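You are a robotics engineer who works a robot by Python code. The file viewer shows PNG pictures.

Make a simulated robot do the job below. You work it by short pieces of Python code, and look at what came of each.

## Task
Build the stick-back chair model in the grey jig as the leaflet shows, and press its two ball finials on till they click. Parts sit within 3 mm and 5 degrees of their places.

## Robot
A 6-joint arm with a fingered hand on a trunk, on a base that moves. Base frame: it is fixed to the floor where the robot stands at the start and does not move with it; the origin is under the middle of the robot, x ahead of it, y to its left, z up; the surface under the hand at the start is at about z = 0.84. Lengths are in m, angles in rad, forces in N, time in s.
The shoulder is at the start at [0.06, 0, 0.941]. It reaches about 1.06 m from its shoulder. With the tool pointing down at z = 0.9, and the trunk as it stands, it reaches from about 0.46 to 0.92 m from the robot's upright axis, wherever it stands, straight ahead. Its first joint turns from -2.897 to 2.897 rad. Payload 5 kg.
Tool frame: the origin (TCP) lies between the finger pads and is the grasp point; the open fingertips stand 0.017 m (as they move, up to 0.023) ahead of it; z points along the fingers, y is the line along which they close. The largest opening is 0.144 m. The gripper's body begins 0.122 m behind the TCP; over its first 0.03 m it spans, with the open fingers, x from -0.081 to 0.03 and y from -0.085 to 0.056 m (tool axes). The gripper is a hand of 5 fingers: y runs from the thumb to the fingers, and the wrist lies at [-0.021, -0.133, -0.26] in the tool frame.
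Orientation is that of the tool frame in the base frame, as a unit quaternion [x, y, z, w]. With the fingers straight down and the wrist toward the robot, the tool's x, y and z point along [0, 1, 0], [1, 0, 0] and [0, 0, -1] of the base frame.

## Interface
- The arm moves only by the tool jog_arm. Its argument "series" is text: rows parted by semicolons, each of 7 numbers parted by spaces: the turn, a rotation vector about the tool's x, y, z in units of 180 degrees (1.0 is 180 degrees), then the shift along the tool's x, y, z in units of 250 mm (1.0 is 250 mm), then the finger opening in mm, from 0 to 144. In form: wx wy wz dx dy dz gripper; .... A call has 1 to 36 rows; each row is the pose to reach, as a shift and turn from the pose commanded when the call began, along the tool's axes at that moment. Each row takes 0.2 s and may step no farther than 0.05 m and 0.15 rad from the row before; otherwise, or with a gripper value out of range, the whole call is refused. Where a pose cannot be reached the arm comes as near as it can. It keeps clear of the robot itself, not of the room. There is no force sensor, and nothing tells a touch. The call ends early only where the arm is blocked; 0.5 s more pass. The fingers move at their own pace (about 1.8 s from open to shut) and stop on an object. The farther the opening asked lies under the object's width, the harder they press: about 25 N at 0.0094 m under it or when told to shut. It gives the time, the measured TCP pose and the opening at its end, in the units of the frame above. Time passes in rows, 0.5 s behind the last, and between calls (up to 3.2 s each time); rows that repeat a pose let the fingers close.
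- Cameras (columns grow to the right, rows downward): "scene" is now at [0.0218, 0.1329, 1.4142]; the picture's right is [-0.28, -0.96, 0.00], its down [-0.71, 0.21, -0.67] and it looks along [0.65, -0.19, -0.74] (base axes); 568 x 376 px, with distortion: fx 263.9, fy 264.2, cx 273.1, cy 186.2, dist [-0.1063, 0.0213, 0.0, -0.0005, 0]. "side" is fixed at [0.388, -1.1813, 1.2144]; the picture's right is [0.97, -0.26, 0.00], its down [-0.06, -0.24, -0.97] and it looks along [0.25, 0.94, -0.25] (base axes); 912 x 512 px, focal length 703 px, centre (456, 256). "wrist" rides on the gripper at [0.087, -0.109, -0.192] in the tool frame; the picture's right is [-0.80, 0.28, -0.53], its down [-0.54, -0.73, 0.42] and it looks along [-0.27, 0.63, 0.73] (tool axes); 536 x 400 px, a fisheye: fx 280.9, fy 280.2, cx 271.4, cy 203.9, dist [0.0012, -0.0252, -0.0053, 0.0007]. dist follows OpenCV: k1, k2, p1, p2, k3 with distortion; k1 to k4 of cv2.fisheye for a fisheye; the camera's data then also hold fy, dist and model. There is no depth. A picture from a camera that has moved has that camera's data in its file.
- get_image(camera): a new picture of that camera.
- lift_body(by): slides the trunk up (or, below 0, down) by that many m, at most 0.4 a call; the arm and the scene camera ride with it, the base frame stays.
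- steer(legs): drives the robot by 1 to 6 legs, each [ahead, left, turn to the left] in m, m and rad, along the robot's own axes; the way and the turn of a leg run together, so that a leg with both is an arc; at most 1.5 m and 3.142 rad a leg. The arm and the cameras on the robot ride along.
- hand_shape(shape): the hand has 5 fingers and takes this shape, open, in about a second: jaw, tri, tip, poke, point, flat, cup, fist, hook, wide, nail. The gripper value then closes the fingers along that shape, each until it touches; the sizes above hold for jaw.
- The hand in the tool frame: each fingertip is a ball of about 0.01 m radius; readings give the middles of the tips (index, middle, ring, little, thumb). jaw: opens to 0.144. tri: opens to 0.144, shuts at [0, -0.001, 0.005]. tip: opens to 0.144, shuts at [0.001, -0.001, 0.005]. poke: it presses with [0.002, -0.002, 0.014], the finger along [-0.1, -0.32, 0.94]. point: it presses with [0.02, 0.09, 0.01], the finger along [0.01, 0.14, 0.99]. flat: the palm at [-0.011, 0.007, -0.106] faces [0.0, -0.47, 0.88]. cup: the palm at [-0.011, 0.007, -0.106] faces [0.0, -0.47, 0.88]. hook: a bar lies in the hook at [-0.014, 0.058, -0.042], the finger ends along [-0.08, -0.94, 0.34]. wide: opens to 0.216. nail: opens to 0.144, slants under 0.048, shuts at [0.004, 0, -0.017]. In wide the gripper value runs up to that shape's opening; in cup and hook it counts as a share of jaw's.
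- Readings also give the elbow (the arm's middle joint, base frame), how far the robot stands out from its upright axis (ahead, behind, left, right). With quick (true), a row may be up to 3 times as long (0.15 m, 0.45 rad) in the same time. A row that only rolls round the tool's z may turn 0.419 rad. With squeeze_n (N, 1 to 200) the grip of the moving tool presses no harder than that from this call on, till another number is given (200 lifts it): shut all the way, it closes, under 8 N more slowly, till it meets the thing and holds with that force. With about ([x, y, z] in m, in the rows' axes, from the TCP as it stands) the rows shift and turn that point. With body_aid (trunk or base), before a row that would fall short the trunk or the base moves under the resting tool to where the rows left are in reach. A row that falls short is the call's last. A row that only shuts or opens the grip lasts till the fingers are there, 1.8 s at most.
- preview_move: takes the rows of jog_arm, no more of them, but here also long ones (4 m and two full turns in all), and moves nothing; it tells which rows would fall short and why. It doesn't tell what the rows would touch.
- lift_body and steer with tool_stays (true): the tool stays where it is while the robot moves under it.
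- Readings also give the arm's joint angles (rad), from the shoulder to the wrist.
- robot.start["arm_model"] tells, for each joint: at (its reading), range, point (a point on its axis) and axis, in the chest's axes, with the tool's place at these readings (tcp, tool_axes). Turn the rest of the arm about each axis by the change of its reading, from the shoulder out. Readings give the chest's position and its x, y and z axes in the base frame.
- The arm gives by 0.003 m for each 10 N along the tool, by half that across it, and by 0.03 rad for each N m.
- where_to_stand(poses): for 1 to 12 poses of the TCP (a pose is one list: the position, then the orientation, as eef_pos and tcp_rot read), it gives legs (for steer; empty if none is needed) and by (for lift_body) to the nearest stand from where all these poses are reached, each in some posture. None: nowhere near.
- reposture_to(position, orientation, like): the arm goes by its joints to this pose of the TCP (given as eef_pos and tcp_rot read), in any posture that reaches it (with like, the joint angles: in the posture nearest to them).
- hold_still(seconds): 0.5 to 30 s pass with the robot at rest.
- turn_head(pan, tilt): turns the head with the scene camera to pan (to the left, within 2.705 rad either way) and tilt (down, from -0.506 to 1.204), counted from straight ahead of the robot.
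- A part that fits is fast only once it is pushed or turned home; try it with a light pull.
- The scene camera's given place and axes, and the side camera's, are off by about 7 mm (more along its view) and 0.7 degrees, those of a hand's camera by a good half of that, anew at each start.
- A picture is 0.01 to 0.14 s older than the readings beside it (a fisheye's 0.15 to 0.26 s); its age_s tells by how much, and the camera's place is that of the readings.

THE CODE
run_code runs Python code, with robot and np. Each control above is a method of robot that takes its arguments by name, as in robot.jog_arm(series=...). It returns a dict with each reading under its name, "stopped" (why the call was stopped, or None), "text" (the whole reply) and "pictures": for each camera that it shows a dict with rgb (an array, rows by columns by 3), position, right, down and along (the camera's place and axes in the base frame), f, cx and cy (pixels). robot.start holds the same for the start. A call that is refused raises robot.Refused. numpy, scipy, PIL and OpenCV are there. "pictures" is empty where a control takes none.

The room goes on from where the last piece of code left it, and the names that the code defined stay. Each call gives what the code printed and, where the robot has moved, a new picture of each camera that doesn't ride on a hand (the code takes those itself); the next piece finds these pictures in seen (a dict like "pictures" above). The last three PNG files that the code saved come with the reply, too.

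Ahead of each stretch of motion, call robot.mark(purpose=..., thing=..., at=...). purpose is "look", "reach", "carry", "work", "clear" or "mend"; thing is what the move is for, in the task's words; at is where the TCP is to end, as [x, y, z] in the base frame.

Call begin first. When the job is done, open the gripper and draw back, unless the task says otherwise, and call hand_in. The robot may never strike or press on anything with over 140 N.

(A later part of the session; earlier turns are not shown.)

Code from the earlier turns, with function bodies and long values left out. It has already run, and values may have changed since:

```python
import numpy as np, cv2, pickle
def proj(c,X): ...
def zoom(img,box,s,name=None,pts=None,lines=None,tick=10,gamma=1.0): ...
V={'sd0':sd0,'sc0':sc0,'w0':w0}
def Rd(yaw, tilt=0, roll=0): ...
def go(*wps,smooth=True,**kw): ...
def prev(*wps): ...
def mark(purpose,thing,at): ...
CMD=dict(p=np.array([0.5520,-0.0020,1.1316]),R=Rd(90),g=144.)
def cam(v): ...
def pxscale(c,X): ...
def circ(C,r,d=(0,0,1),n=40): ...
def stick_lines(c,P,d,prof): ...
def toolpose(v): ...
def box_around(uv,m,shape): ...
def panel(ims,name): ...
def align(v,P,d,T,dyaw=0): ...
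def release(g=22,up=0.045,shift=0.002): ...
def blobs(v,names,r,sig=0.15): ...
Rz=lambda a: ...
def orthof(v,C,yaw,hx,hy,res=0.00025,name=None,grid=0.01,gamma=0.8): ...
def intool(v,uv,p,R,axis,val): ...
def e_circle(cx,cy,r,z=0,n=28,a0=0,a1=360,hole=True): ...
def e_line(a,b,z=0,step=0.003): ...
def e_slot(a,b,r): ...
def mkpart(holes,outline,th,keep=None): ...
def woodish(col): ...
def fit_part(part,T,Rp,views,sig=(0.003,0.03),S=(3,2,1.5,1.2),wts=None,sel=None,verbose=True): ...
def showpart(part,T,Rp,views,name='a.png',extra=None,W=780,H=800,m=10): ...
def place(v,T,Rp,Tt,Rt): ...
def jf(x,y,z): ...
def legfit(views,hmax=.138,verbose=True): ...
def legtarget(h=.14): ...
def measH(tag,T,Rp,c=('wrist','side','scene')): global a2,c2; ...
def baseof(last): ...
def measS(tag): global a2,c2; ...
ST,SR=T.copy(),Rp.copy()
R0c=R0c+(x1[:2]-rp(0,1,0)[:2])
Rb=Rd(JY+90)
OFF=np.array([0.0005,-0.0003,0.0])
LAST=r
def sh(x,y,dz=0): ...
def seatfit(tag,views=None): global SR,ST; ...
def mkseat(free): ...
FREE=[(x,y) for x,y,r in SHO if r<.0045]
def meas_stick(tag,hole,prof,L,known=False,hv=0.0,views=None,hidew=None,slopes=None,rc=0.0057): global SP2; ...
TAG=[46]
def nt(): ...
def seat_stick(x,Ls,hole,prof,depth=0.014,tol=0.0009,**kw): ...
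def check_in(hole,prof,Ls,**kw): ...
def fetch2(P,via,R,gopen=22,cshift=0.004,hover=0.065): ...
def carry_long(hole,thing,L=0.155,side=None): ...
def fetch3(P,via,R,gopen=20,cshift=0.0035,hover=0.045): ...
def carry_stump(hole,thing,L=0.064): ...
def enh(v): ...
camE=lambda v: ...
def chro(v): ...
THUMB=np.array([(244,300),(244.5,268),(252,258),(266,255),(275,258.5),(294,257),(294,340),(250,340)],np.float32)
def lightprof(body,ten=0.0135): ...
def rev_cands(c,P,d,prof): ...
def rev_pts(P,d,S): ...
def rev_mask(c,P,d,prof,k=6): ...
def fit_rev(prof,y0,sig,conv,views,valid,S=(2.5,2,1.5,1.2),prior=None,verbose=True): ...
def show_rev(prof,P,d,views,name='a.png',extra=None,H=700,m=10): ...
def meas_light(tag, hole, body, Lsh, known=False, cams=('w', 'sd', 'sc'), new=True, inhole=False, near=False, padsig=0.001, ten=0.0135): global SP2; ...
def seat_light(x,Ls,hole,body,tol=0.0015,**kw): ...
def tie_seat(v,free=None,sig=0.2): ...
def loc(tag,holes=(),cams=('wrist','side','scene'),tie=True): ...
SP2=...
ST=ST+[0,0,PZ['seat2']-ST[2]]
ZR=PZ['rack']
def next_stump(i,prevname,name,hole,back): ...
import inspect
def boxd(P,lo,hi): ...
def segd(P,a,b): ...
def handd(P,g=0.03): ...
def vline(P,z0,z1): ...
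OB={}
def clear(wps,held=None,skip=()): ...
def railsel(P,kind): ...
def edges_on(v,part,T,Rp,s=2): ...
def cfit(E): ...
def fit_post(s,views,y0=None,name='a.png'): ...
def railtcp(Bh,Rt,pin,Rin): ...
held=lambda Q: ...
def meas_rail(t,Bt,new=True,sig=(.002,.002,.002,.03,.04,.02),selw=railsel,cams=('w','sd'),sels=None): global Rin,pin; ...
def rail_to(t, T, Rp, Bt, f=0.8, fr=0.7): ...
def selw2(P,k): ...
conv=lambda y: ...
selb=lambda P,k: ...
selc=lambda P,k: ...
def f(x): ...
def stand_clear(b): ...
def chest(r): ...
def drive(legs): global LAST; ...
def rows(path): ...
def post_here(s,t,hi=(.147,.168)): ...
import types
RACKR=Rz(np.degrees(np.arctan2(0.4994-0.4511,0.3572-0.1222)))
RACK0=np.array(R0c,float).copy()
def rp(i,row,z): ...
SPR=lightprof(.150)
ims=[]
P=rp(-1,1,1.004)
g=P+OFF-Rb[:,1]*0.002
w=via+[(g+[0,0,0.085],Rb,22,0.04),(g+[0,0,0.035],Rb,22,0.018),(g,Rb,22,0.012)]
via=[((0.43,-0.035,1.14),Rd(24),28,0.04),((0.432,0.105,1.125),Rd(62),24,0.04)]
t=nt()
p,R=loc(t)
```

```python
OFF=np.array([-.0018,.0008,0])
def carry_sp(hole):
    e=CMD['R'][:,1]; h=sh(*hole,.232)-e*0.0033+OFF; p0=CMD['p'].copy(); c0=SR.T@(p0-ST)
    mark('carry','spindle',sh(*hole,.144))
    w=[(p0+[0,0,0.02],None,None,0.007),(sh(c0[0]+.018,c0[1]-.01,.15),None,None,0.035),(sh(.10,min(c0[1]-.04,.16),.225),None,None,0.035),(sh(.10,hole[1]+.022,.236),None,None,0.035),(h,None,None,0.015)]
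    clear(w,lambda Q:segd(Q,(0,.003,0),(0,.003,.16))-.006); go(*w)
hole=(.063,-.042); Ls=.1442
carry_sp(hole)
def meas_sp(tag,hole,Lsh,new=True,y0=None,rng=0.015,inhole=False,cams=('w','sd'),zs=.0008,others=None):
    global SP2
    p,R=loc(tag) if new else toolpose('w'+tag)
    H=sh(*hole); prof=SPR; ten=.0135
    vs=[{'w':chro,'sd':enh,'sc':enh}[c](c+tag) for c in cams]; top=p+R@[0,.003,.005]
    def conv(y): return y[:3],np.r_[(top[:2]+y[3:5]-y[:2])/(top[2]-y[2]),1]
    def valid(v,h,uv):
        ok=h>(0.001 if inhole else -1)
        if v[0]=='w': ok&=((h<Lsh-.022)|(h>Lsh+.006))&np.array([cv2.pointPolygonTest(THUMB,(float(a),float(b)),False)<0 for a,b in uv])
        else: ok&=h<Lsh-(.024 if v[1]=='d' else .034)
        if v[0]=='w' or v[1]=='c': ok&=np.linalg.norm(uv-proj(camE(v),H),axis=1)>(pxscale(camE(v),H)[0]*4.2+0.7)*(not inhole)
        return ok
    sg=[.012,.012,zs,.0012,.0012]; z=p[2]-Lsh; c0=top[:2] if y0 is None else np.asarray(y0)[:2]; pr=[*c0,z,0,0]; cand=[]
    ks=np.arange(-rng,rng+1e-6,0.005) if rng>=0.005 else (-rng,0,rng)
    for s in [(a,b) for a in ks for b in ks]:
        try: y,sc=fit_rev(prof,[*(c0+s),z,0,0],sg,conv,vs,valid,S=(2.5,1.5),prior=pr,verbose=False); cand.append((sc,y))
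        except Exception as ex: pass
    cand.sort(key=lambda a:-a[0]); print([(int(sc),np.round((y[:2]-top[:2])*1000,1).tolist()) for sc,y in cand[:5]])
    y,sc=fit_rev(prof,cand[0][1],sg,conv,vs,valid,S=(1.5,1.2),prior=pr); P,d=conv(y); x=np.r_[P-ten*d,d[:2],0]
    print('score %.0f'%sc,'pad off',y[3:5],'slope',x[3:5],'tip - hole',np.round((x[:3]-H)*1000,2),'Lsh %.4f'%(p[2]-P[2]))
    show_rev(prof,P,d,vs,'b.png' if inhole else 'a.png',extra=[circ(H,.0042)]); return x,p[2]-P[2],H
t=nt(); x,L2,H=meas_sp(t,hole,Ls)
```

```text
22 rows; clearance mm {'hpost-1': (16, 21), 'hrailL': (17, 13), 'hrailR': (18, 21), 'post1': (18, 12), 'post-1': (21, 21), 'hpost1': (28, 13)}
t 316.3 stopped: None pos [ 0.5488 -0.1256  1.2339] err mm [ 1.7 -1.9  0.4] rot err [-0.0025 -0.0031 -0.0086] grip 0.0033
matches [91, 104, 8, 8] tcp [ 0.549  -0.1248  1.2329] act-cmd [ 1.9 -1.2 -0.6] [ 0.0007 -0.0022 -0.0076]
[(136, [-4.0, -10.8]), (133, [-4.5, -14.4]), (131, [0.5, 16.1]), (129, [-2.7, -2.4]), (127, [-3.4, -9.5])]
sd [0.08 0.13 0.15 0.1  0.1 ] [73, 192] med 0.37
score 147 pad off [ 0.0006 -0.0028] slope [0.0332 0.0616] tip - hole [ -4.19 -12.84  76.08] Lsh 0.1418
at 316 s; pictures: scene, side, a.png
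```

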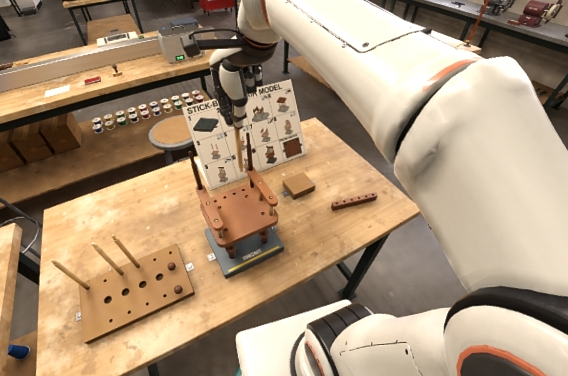

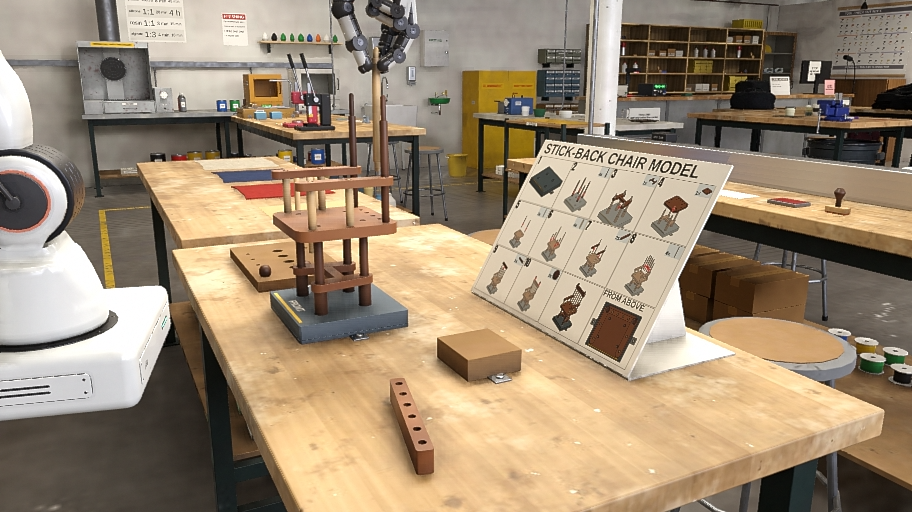

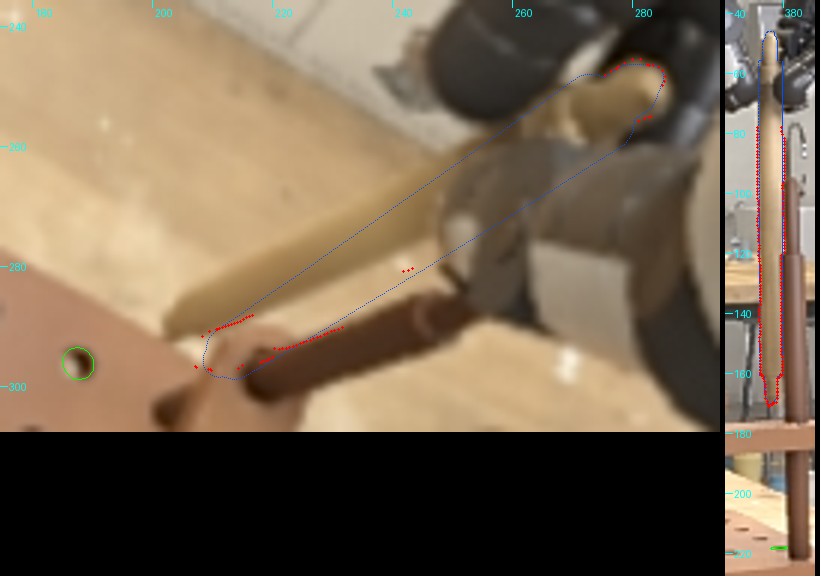

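```python
src=inspect.getsource(meas_sp).replace("{'w':chro,'sd':enh,'sc':enh}","{'w':wf,'sd':enh,'sc':enh}").replace("others=None","wf=enh")
exec(src)
x,L2,H=meas_sp(t,hole,Ls,new=False,cams=('w','sd','sc'),rng=0.01)
```

```text
[(322, [-2.6, -0.6]), (321, [-2.7, -0.6]), (316, [-2.6, -0.6]), (315, [-2.5, -0.9]), (303, [-2.7, -1.3])]
sd [0.07 0.07 0.15 0.1  0.1 ] [174, 188, 170] med 0.31
score 325 pad off [ 0.0016 -0.0022] slope [ 0.0297 -0.0116] tip - hole [-2.72 -1.22 74.65] Lsh 0.1432
at 316 s; pictures: a.png
```

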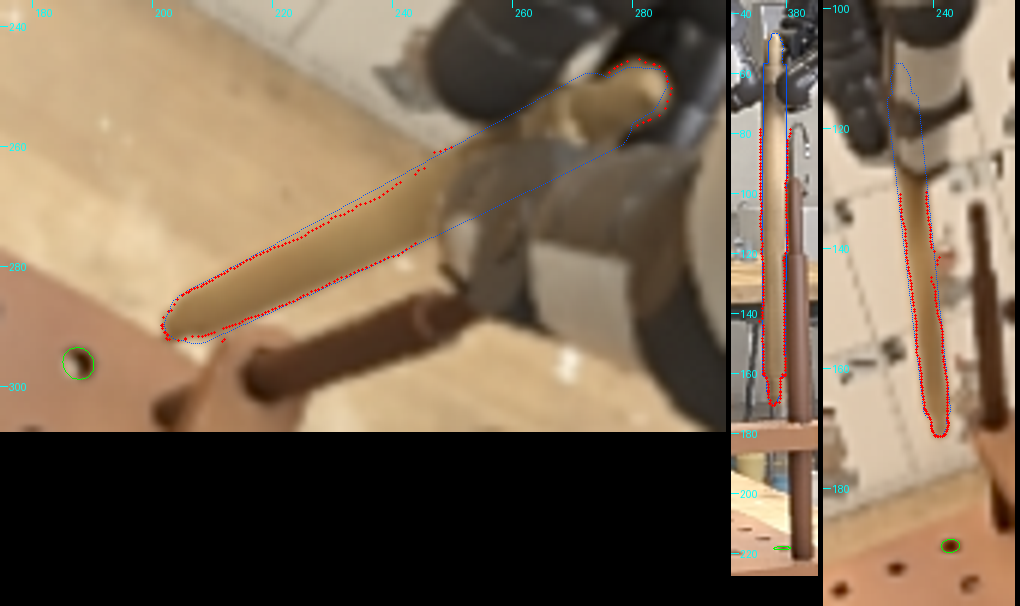

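```python
def spprof(r,body=.150): 
    P=lightprof(body); P[3:5,1]=r; return P
for r_ in (.0046,.005,.0054):
    SPR=spprof(r_); x,L2,H=meas_sp(t,hole,Ls,new=False,cams=('w','sd','sc'),rng=0.001,y0=x[:2]+.0135*x[3:5])
zoom(V['sd'+t]['rgb'],(355,35,400,180),7,'b.png',tick=10)
```

```text
[(330, [-2.3, -0.7]), (330, [-2.2, -0.7]), (329, [-2.1, -0.7]), (328, [-2.2, -0.6]), (326, [-2.1, -0.7])]
sd [0.07 0.07 0.16 0.1  0.1 ] [172, 167, 171] med 0.21
score 369 pad off [-0.0016 -0.0021] slope [ 0.0054 -0.0112] tip - hole [-2.19 -1.14 73.3 ] Lsh 0.1446
[(404, [-2.0, -0.6]), (401, [-2.1, -0.6]), (399, [-2.2, -0.6]), (399, [-2.2, -0.6]), (396, [-2.2, -0.6])]
sd [0.07 0.06 0.17 0.1  0.09] [169, 171, 171] med 0.15
score 425 pad off [-0.0012 -0.0021] slope [ 0.0059 -0.0109] tip - hole [-1.83 -1.19 72.67] Lsh 0.1452
[(380, [-2.3, -0.5]), (379, [-2.3, -0.5]), (373, [-2.4, -0.5]), (372, [-2.4, -0.5]), (371, [-2.4, -0.5])]
sd [0.07 0.06 0.19 0.12 0.09] [166, 187, 170] med 0.21
score 394 pad off [-0.0001 -0.0021] slope [ 0.0152 -0.0114] tip - hole [-2.18 -1.16 73.3 ] Lsh 0.1446
at 316 s; pictures: a.png, b.png
```

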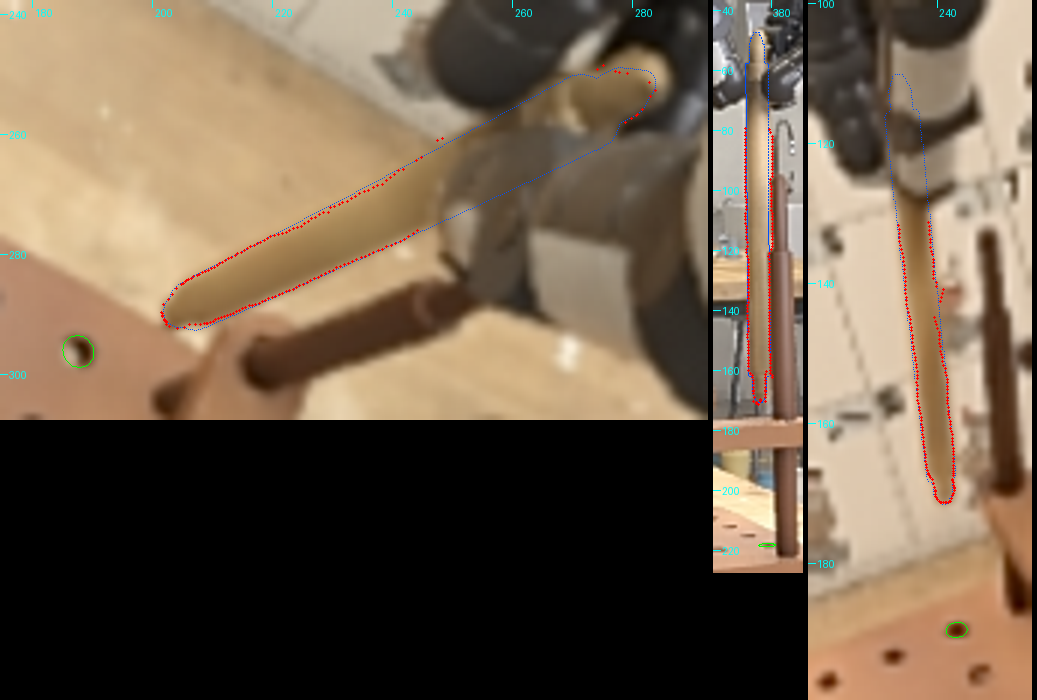

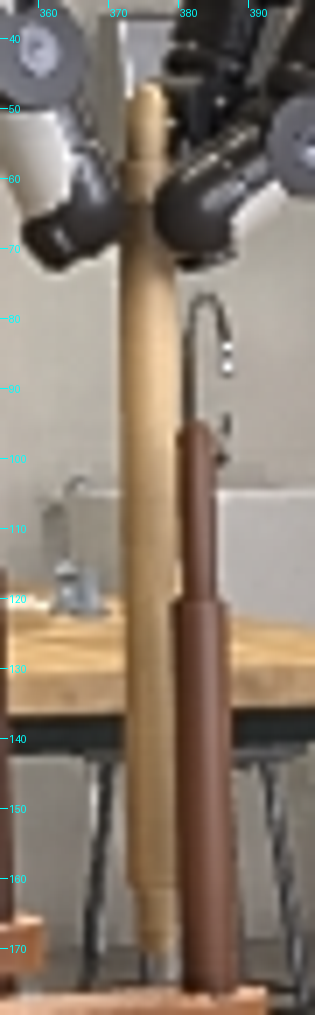

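```python
SPR=spprof(.005); SPR[5:,0]=[.150,.1605,.1655]
x,L2,H=meas_sp(t,hole,.1447,new=False,cams=('w','sd','sc'),rng=0.001,y0=x[:2]+.0135*x[3:5]); Ls=.1447
def sp_near(t,x,H,f=0.85,fr=0.8):
    d=np.r_[x[3:5]*fr,1]; tgt=np.r_[x[:2]+(H[:2]-x[:2])*f,H[2]+0.003]
    pn,Rn=align('w'+t,x[:3],d,tgt)
    if CMD['p'][2]-pn[2]>0.02: go((np.r_[pn[:2],CMD['p'][2]-0.02],Rn,None,0.011),(pn+[0,0,0.008],None,None,0.012),(pn,None,None,0.004))
    else: go((pn,Rn,None,0.004,2),smooth=False)
sp_near(t,x,H)
t=nt(); x,L2,H=meas_sp(t,hole,Ls,cams=('w','sd','sc'),rng=0.002,y0=H,zs=.0005)
```

```text
[(391, [-2.1, -0.6]), (387, [-2.2, -0.6]), (381, [-2.5, -0.5]), (380, [-2.5, -0.5]), (376, [-2.5, -0.5])]
sd [0.07 0.06 0.2  0.12 0.1 ] [164, 172, 169] med 0.16
score 408 pad off [-0.0008 -0.0021] slope [ 0.0093 -0.0112] tip - hole [-2.01 -1.17 73.32] Lsh 0.1446
t 318.5 stopped: None pos [ 0.5491 -0.1242  1.1632] err mm [ 1.5 -2.9  0. ] rot err [-0.0032  0.0019 -0.0087] grip 0.0033
matches [75, 102, 7, 8] tcp [ 0.5485 -0.1236  1.1628] act-cmd [ 0.9 -2.4 -0.3] [-0.0033  0.0034 -0.0074]
[(375, [-1.4, -2.5]), (374, [-1.4, -2.6]), (374, [-1.3, -2.5]), (373, [-1.4, -2.5]), (373, [-1.3, -2.5])]
sd [0.07 0.08 0.19 0.1  0.09] [155, 173, 157] med 0.16
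score 384 pad off [-0.0008 -0.0011] slope [0.0037 0.0092] tip - hole [-1.58 -2.16  3.76] Lsh 0.1441
at 319 s; pictures: scene, side, a.png
```

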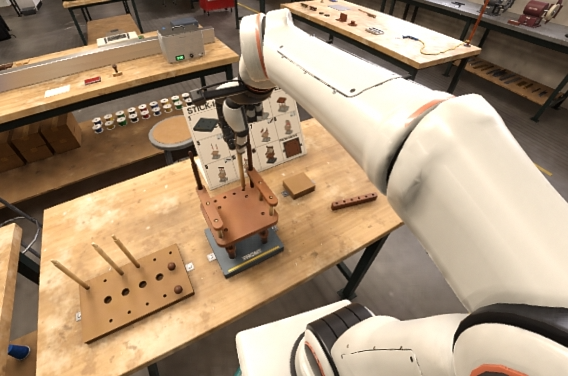

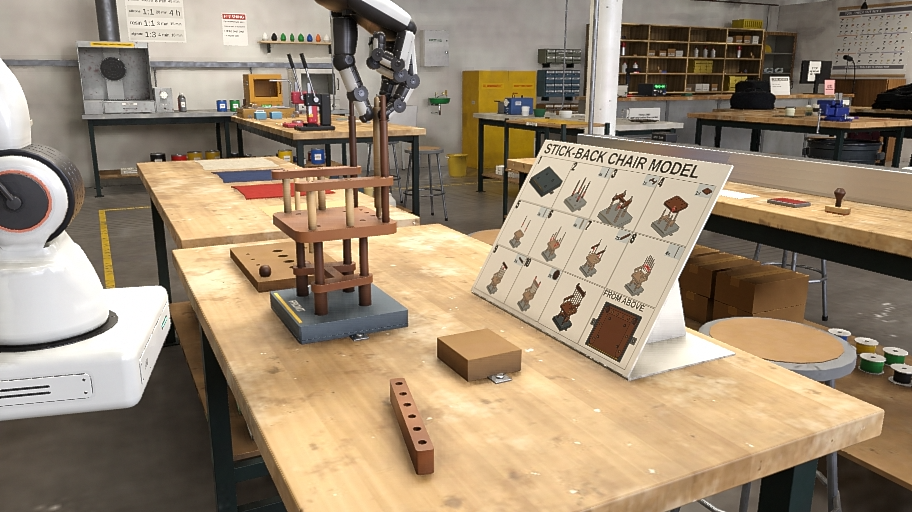

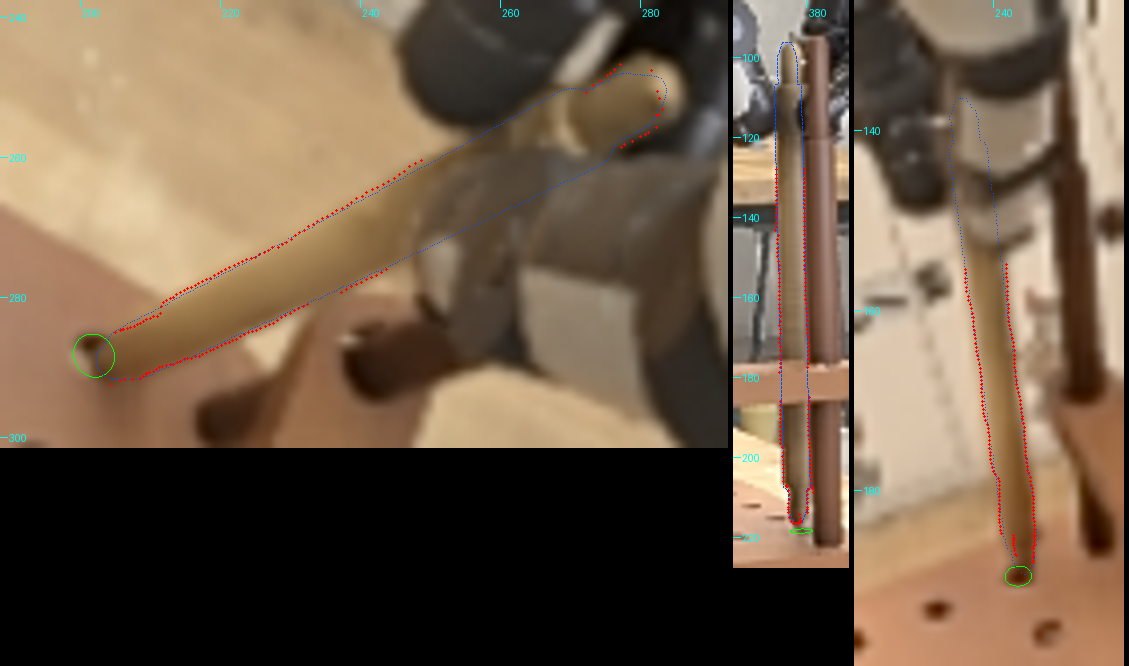

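```python
def sp_seat(x,H,hole,Ls,tol=0.0017,cams=('w','sd','sc')):
    for k in range(3):
        er=x[:3]-H; a=np.hypot(*er[:2])
        if a<tol and np.hypot(*x[3:5])<0.03:
            q=CMD['p']+[-er[0]*.6,-er[1]*.6,-er[2]]
            go((q+[0,0,-0.003],None,None,0.003),(q+[0,0,-0.0135],None,None,0.004),smooth=False); print('inserted')
            x,L2,H=meas_sp(nt(),hole,Ls,cams=cams,rng=0.002,y0=H,zs=.002,inhole=True); return True,x
        if a>0.008 or k==2: break
        if np.hypot(*x[3:5])>0.02: sp_near(str(TAG[0]),x,H,f=0.8)
        else: go((CMD['p']+[-er[0]*.8,-er[1]*.8,0.0025-er[2]],None,None,0.004,2),smooth=False)
        x,L2,H=meas_sp(nt(),hole,Ls,cams=cams,rng=0.002,y0=H,zs=.0005)
    return False,x
ok,x=sp_seat(x,H,hole,Ls); print(ok)
```

```text
t 319.2 stopped: None pos [ 0.5503 -0.1221  1.1619] err mm [ 1.4 -2.6  0. ] rot err [-0.0032  0.0019 -0.0059] grip 0.0033
matches [70, 103, 5, 8] tcp [ 0.5493 -0.1213  1.1612] act-cmd [ 0.4 -1.8 -0.7] [-0.0026  0.0043 -0.0071]
[(357, [-1.3, -2.3]), (356, [-1.4, -2.4]), (355, [-1.3, -2.4]), (355, [-1.4, -2.4]), (353, [-1.4, -2.4])]
sd [0.07 0.08 0.16 0.09 0.09] [164, 170, 148] med 0.19
score 360 pad off [-0.0013 -0.0016] slope [-0.0005  0.0043] tip - hole [-0.73  0.45  0.2 ] Lsh 0.1460
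t 320.5 stopped: None pos [ 0.5499 -0.1226  1.1482] err mm [ 0.6 -2.8  0. ] rot err [-0.0032  0.0019 -0.0059] grip 0.0048
inserted
matches [67, 102, 7, 8] tcp [ 0.5499 -0.1206  1.1474] act-cmd [ 0.6 -0.8 -0.8] [-0.0028  0.0042 -0.0068]
[(313, [-2.2, -3.4]), (310, [-2.1, -3.3]), (309, [-2.1, -3.3]), (309, [-2.2, -3.4]), (308, [-2.2, -3.3])]
sd [0.09 0.09 0.27 0.11 0.08] [153, 135, 136] med 0.20
score 311 pad off [-0.0014 -0.0008] slope [0.0056 0.0186] tip - hole [-1.02 -0.19 -7.38] Lsh 0.1398
True
at 321 s; pictures: scene, side, a.png, b.png
```

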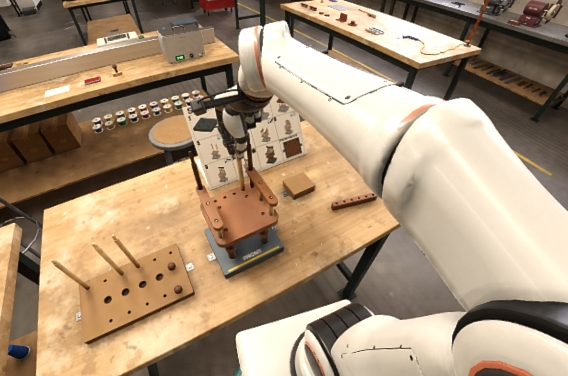

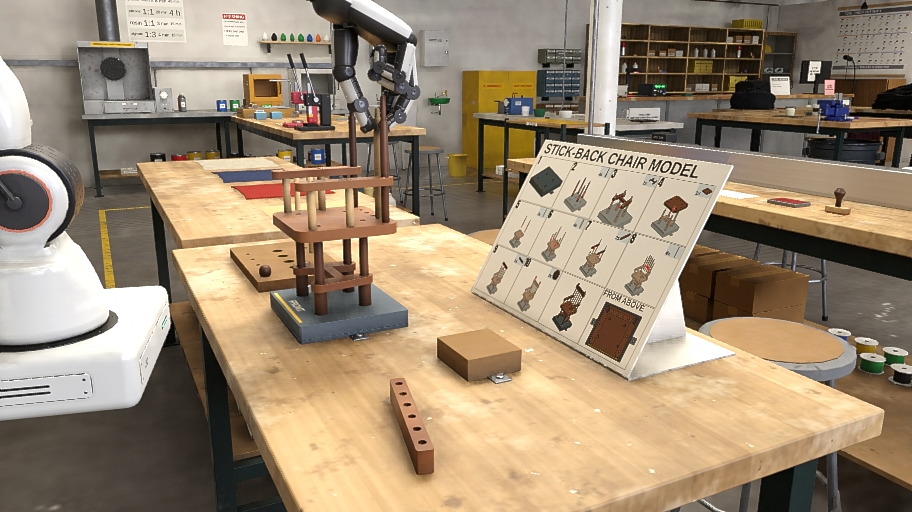

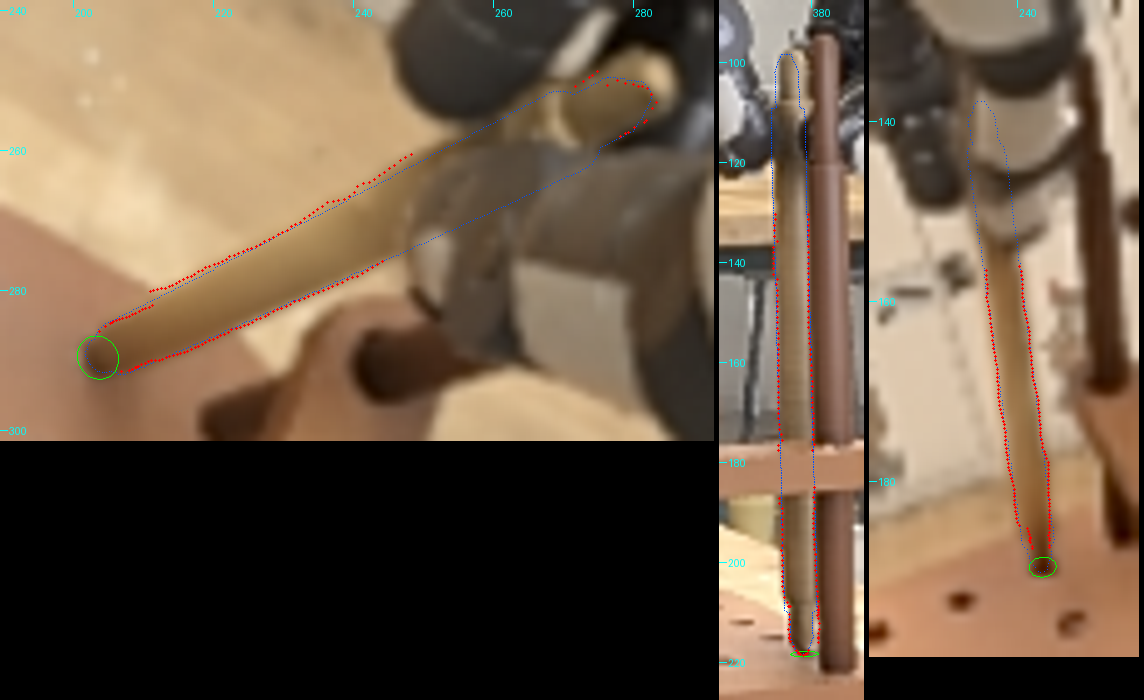

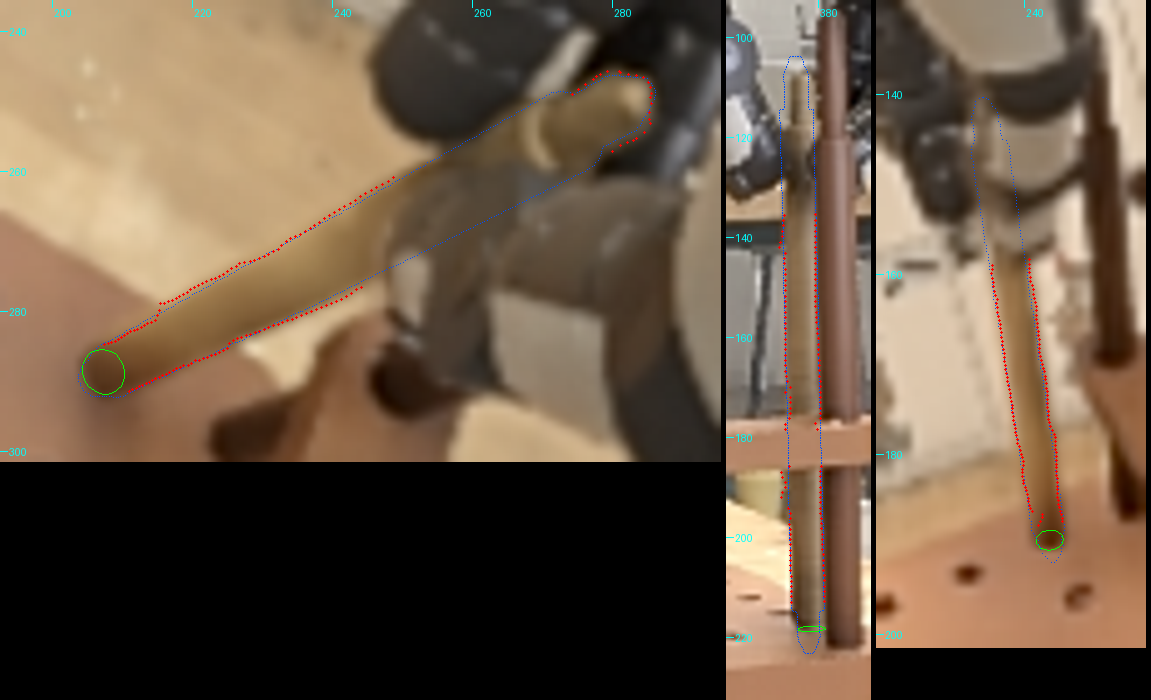

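```python
zoom(V['sd%d'%TAG[0]]['rgb'],(360,190,400,230),14,'a.png',tick=10)
FREE.remove(hole)
w=release(g=20,up=0.062)
mark('clear','spindle',w[-1][0]); go(*w)
t=nt(); p,R=loc(t)
def fit_sp(hole,t,cams=('w','sd','sc'),name='b.png',hmax=1):
    B=sh(*hole); conv=lambda y:(B+np.r_[y[2:4],y[4]],np.r_[y[:2],1.]); vs=[enh(c+t) for c in cams]
    y,sc=fit_rev(SPR,[0,0,0,0,0],[.02,.02,.0004,.0004,.002],conv,vs,lambda v,h,uv:(h>0.002)&(h<hmax),S=(3,2,1.5,1.2))
    P,d=conv(y); d/=np.linalg.norm(d); print('spindle',hole,np.round(y,4),'top off (chair)',np.round(SR.T@(P+.165*d-sh(*hole,.165))*1000,1)); show_rev(SPR,P,d,vs,name); return P,d
fit_sp(hole,t); OB['spc0']=vline(sh(*hole),1.0,1.167)
```

```text
t 324.1 stopped: None pos [ 0.5516 -0.1217  1.2092] err mm [ 0.3 -2.3 -1. ] rot err [-0.0032  0.0019 -0.0087] grip 0.0192
matches [79, 103, 7, 7] tcp [ 0.5513 -0.1215  1.2089] act-cmd [ 0.  -2.2 -1.3] [-0.0038  0.0035 -0.0074]
sd [0.82 0.9  0.08 0.09 0.13] [195, 217, 225] med 0.18
spindle (0.063, -0.042) [ 0.0006 -0.0016 -0.0006  0.0005 -0.0024] top off (chair) [-0.7  0.6 -2.4]
at 324 s; pictures: scene, side, a.png, b.png
```

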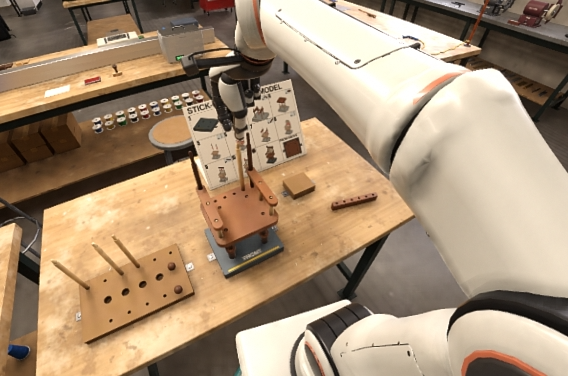

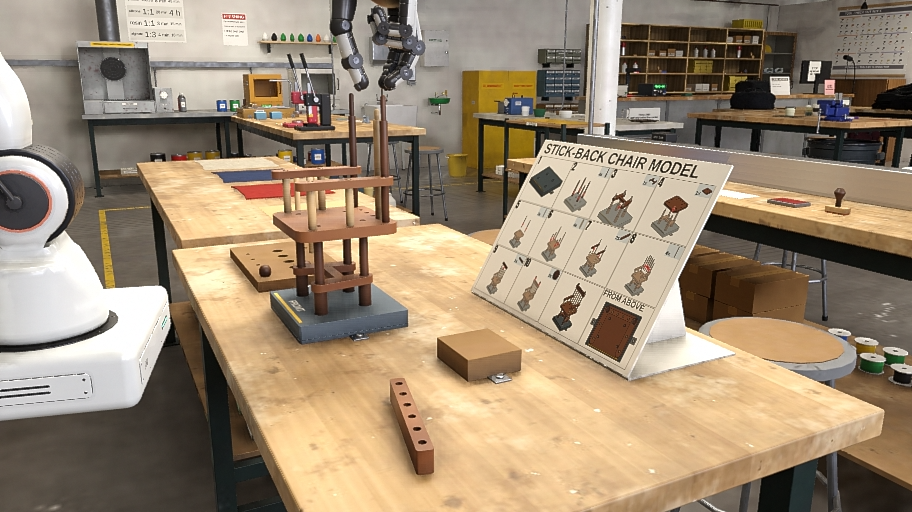

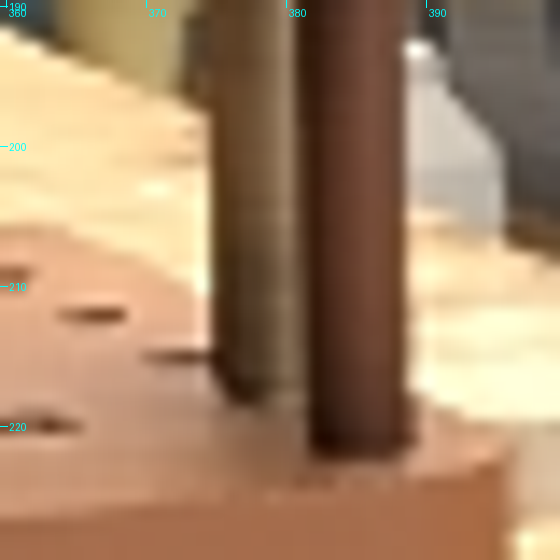

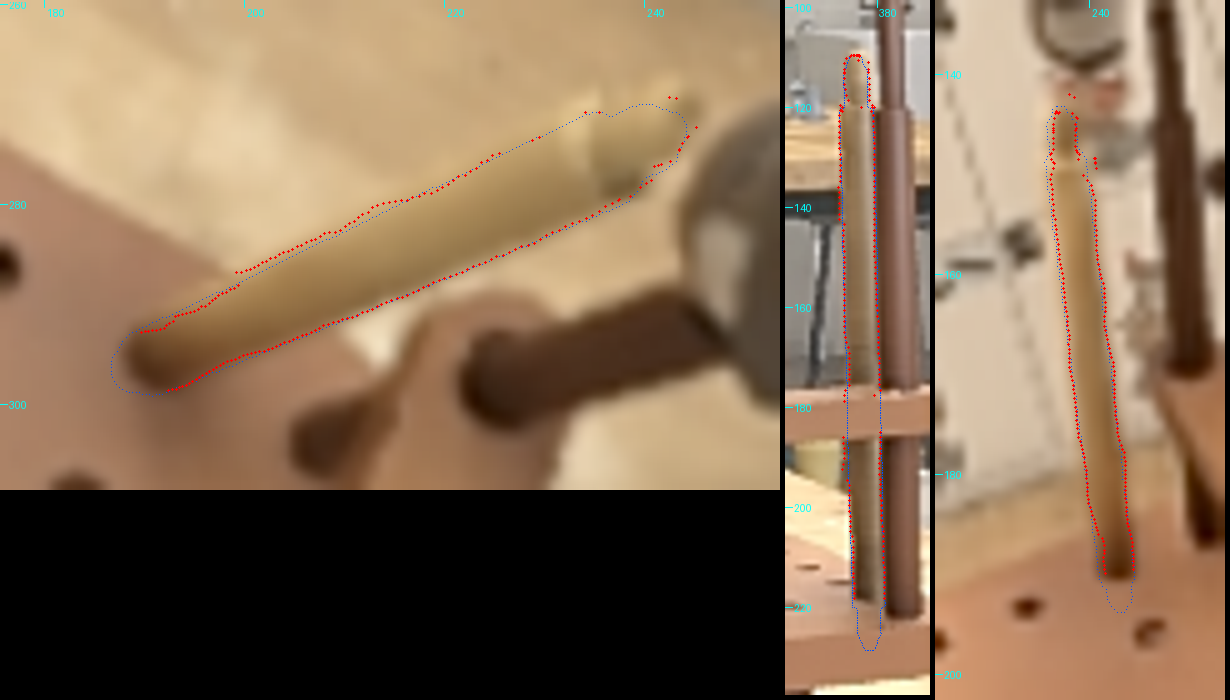

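```python
SPR=spprof(.005,.149); SPR[5:,0]=[.149,.1585,.1635]
def next_sp(i,hole):
    P=rp(i,1,1.004); c0=SR.T@(CMD['p']-ST); cP=SR.T@(P-ST)
    via=[(sh(.063,c0[1]+.03,.224),Rb,22,0.03),(sh(.063,max(.15,cP[1]-.09),.215),Rb,22,0.04)]
    g=P+OFF-Rb[:,1]*0.002; OB.pop('sp%d'%i)
    clear(via+[(g+[0,0,0.085],Rb,22,0.04),(g+[0,0,0.035],Rb,22,0.018),(g,Rb,22,0.012)])
    mark('reach','spindle',P); fetch2(P,via,Rb)
    p,R=toolpose('w%d'%TAG[0]); Ls=p[2]-ZR-0.0004
    assert 0.001<LAST['grip_width']<0.012
    carry_sp(hole)
    assert 0.001<LAST['grip_width']<0.012
    x,L2,H=meas_sp(nt(),hole,Ls,cams=('w','sd','sc'),rng=0.01); return x,Ls,H
hole=(.063,-.014)
x,Ls,H=next_sp(1,hole); print(Ls)
```

```text
20 rows; clearance mm {'post-1': (3, 0), 'post1': (9, 5), 'sp2': (10, 15), 'spc0': (17, 0), 'sp4': (104, 19), 'st-17': (115, 0)}
t 328.5 stopped: None pos [0.4794 0.2159 1.0032] err mm [ 3.1 -0.7 -0.8] rot err [-0.0016  0.0013 -0.0086] grip 0.0207
matches [35] tcp [0.4795 0.2155 1.0012] act-cmd [ 3.1 -1.1 -2.8] [-0.0014  0.0014 -0.0074]
stick in tool [ 0.0005  0.0007 -0.0028]
t 330.8 stopped: None pos [0.478  0.2155 1.0026] err mm [ 4.3 -1.  -1.4] rot err [-0.0016  0.0013 -0.0086] grip 0.0056
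[[0.0113, 0.0124, 0.0042], [-0.0123, 0.0106, 0.0036], [-0.0354, -0.0087, -0.0877], [-0.0512, -0.0098, -0.096], [-0.0007, -0.0099, 0.0027]]
gap 0.021400000000000002
23 rows; clearance mm {'sp2': (10, 0), 'hspc0': (16, 22), 'hrailL': (17, 15), 'post1': (19, 14), 'hpost1': (28, 15), 'hsp2': (34, 0)}
t 335.8 stopped: None pos [ 0.5409 -0.0966  1.2337] err mm [-0.4 -0.3  0.2] rot err [ 0.      0.     -0.0086] grip 0.0041
matches [88, 106, 7, 7] tcp [ 0.5432 -0.0964  1.2322] act-cmd [ 1.9 -0.1 -1.3] [ 0.0014 -0.0009 -0.008 ]
[(327, [-1.9, -2.3]), (313, [-5.2, -1.4]), (306, [-2.5, -2.1]), (305, [-5.4, -1.8]), (305, [-3.7, -1.7])]
sd [0.1  0.07 0.19 0.13 0.09] [159, 180, 171] med 0.25
score 334 pad off [-0.0007 -0.0005] slope [0.0107 0.0118] tip - hole [-2.11 -2.08 73.25] Lsh 0.1439
0.14209818073114627
at 336 s; pictures: scene, side, a.png
```

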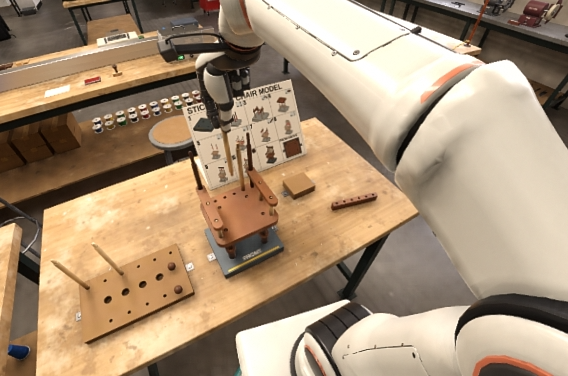

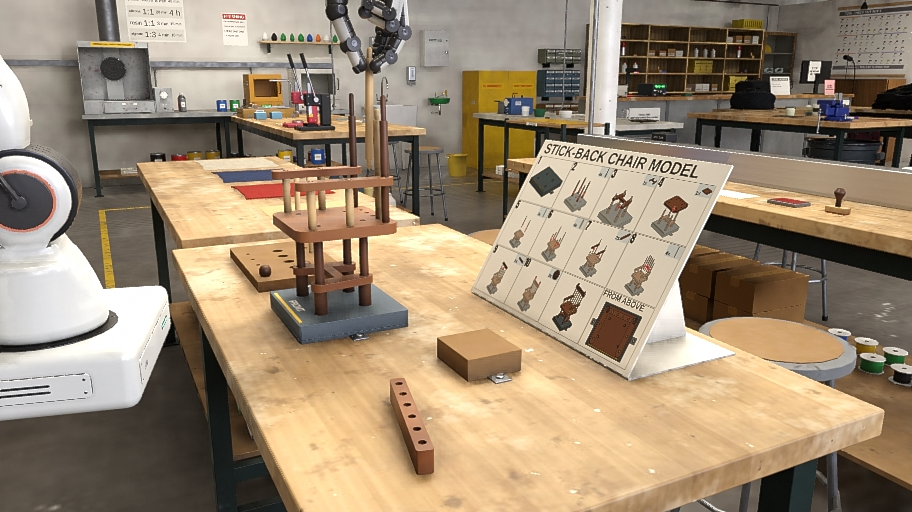

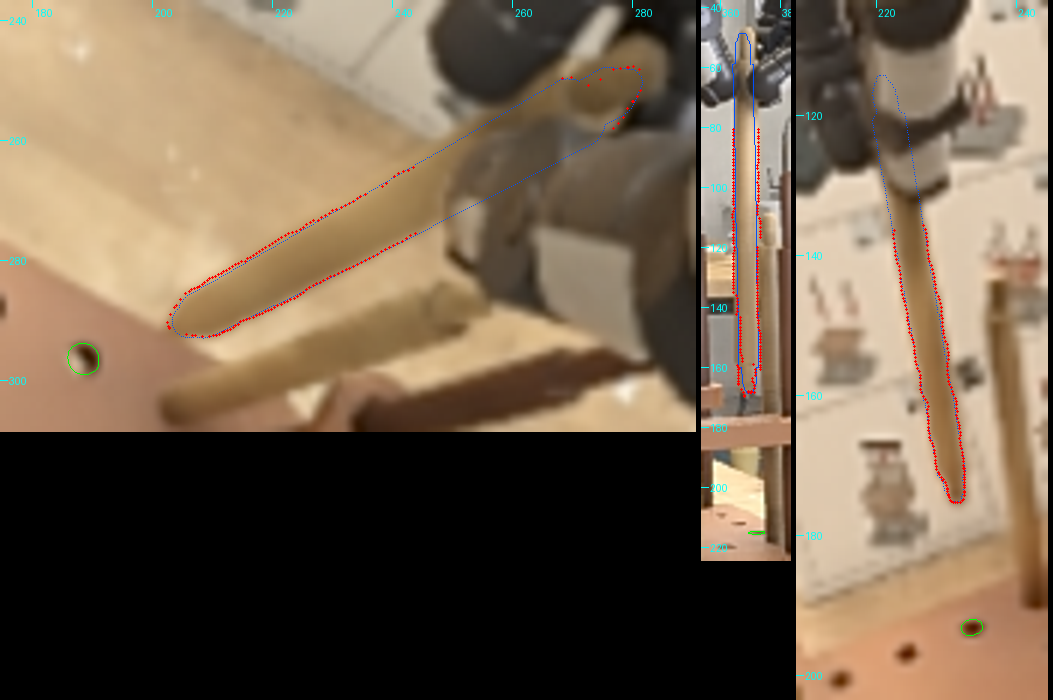

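```python
src=src.replace("((h<Lsh-.022)|(h>Lsh+.006))&","(h<Lsh-.022)&").replace("else: ok&=h<Lsh-(.024 if v[1]=='d' else .034)","else: ok&=(h<Lsh-(.024 if v[1]=='d' else .034))|((h>Lsh+.004)&(v[1]=='d'))")
exec(src)
t=str(TAG[0]); Ls=.143
x,L2,H=meas_sp(t,hole,Ls,new=False,cams=('w','sd','sc'),rng=0.002,y0=x[:2]+.0135*x[3:5])
sp_near(t,x,H)
t=nt(); x,L2,H=meas_sp(t,hole,Ls,cams=('w','sd','sc'),rng=0.002,y0=H,zs=.0005)
ok,x=sp_seat(x,H,hole,Ls); print(ok)
```

```text
[(316, [-2.9, -2.0]), (315, [-3.4, -1.8]), (313, [-3.0, -2.0]), (312, [-3.5, -1.8]), (312, [-3.4, -1.8])]
sd [0.09 0.08 0.16 0.09 0.13] [139, 228, 170] med 0.29
score 319 pad off [ 0.0009 -0.0009] slope [0.0327 0.0062] tip - hole [-3.77 -1.63 74.69] Lsh 0.1425
t 338.3 stopped: None pos [ 0.5427 -0.0966  1.1617] err mm [ 2.3 -0.9 -0.1] rot err [-0.0023  0.0009 -0.0059] grip 0.004
matches [80, 104, 6, 7] tcp [ 0.5411 -0.0956  1.1602] act-cmd [ 0.7  0.1 -1.6] [-0.0033  0.0026 -0.0065]
[(348, [0.4, -1.5]), (348, [0.4, -1.5]), (345, [0.4, -1.5]), (345, [0.5, -1.5]), (345, [0.6, -1.5])]
sd [0.08 0.1  0.14 0.08 0.14] [127, 215, 150] med 0.21
score 354 pad off [ 0.0011 -0.0011] slope [0.0054 0.0027] tip - hole [-1.43 -0.42  2.99] Lsh 0.1422
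t 339.8 stopped: None pos [ 0.543  -0.0952  1.1452] err mm [ 1.7  0.2 -0.1] rot err [-0.0038  0.0021 -0.0059] grip 0.004
inserted
matches [75, 104, 5, 7] tcp [ 0.5424 -0.0954  1.1463] act-cmd [1.1 0.  0.9] [-0.0037  0.0025 -0.007 ]
[(321, [-0.4, -1.6]), (321, [-0.4, -1.6]), (319, [-0.4, -1.6]), (319, [-0.4, -1.6]), (319, [-0.4, -1.6])]
sd [0.09 0.1  0.16 0.09 0.13] [124, 176, 134] med 0.19
score 324 pad off [ 0.0007 -0.0002] slope [0.008  0.0107] tip - hole [ -0.88  -0.53 -12.09] Lsh 0.1433
True
at 340 s; pictures: scene, side, a.png, b.png
```

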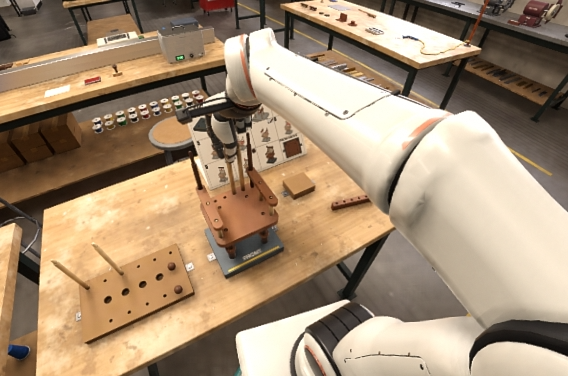

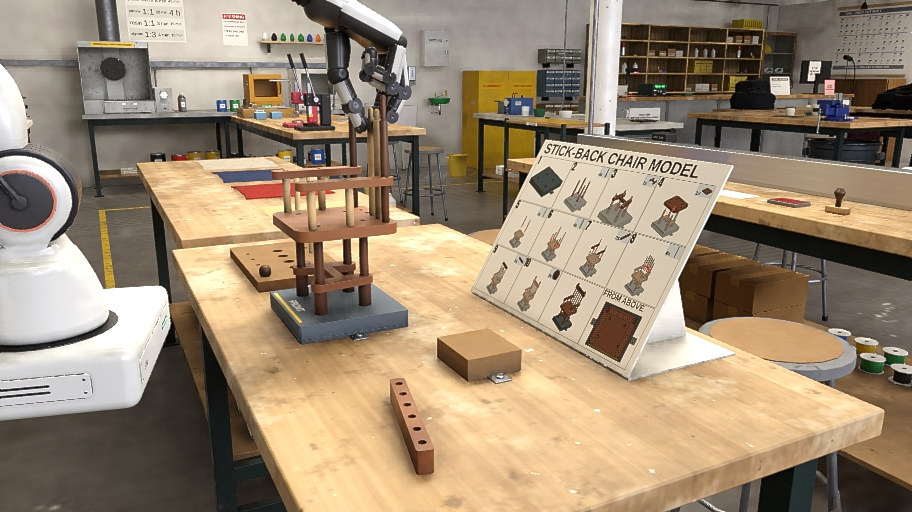

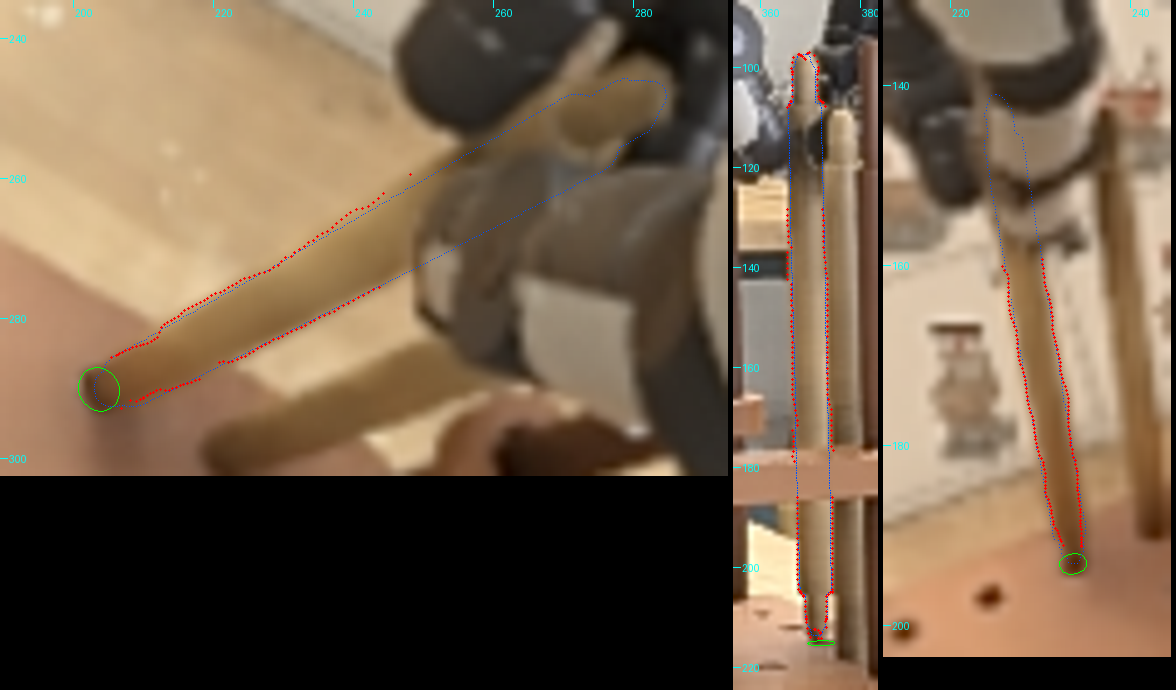

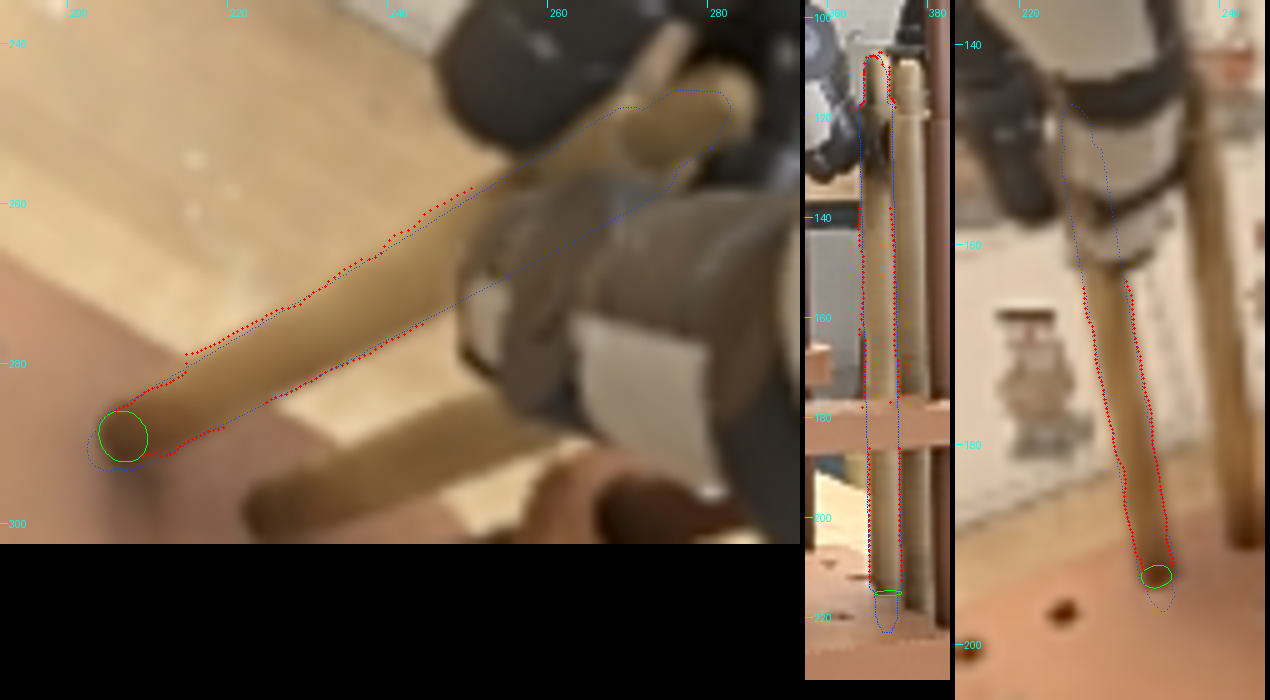

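```python
def done_sp(hole,k):
    FREE.remove(hole); w=release(g=20,up=0.066); mark('clear','spindle',w[-1][0]); go(*w)
    t=nt(); loc(t); P,d=fit_sp(hole,t,name='c.png'); OB['spc%d'%k]=vline(sh(*hole),1.0,1.165)
    assert np.hypot(*d[:2])<0.04
done_sp(hole,1)
hole=(.063,.014)
x,Ls,H=next_sp(2,hole); print(Ls)
```

```text
t 342.7 stopped: None pos [ 0.5447 -0.0952  1.2102] err mm [ 1.5 -0.2 -1.2] rot err [-0.0035 -0.0007 -0.0059] grip 0.0211
matches [77, 107, 6, 6] tcp [ 0.5446 -0.0952  1.2091] act-cmd [ 1.3 -0.2 -2.2] [-0.004   0.0022 -0.0068]
sd [0.9  0.99 0.08 0.1  0.15] [191, 209, 222] med 0.17
spindle (0.063, -0.014) [-0.0005 -0.0029 -0.0005  0.0002  0.0016] top off (chair) [-0.9  0.2  1.6]
21 rows; clearance mm {'post1': (11, 4), 'spc0': (19, 0), 'spc1': (21, 0), 'post-1': (28, 0), 'sp4': (58, 20), 'st-17': (119, 0)}
t 347.6 stopped: None pos [0.471  0.2637 1.0022] err mm [ 4.3  0.1 -1.8] rot err [-0.0016  0.0013 -0.0086] grip 0.0221
matches [31] tcp [0.4704 0.263  1.0007] act-cmd [ 3.7 -0.6 -3.3] [-0.0011 -0.0014 -0.0078]
stick in tool [ 0.0002  0.0001 -0.0033]
t 349.7 stopped: None pos [0.4686 0.2625 1.0031] err mm [ 5.  -0.6 -0.9] rot err [-0.0016  0.0013 -0.0086] grip 0.0073
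[[0.0121, 0.0093, 0.0049], [-0.0122, 0.0119, 0.0039], [-0.0349, -0.0083, -0.0886], [-0.0507, -0.0091, -0.0954], [0.0008, -0.012, 0.003]]
gap 0.022600000000000002
23 rows; clearance mm {'hspc1': (16, 22), 'hrailL': (18, 16), 'post1': (20, 15), 'hpost1': (28, 16), 'spc1': (42, 22), 'hspc0': (44, 22)}
t 354.8 stopped: None pos [ 0.5374 -0.0702  1.2335] err mm [ 1.9 -1.3 -0.1] rot err [-0.0016  0.0013 -0.0086] grip 0.0025
matches [91, 106, 4, 6] tcp [ 0.5363 -0.069   1.2331] act-cmd [ 0.8 -0.1 -0.5] [ 0.0007 -0.0015 -0.0086]
[(327, [-4.1, -1.7]), (312, [-3.7, -1.8]), (300, [-3.1, -2.0]), (298, [-3.3, -2.0]), (284, [-7.4, -0.9])]
sd [0.09 0.08 0.12 0.09 0.15] [131, 230, 171] med 0.21
score 350 pad off [ 0.0012 -0.0038] slope [ 0.0383 -0.0155] tip - hole [-5.46 -1.19 75.56] Lsh 0.1425
0.141583191556575
at 355 s; pictures: scene, side, c.png, a.png
```

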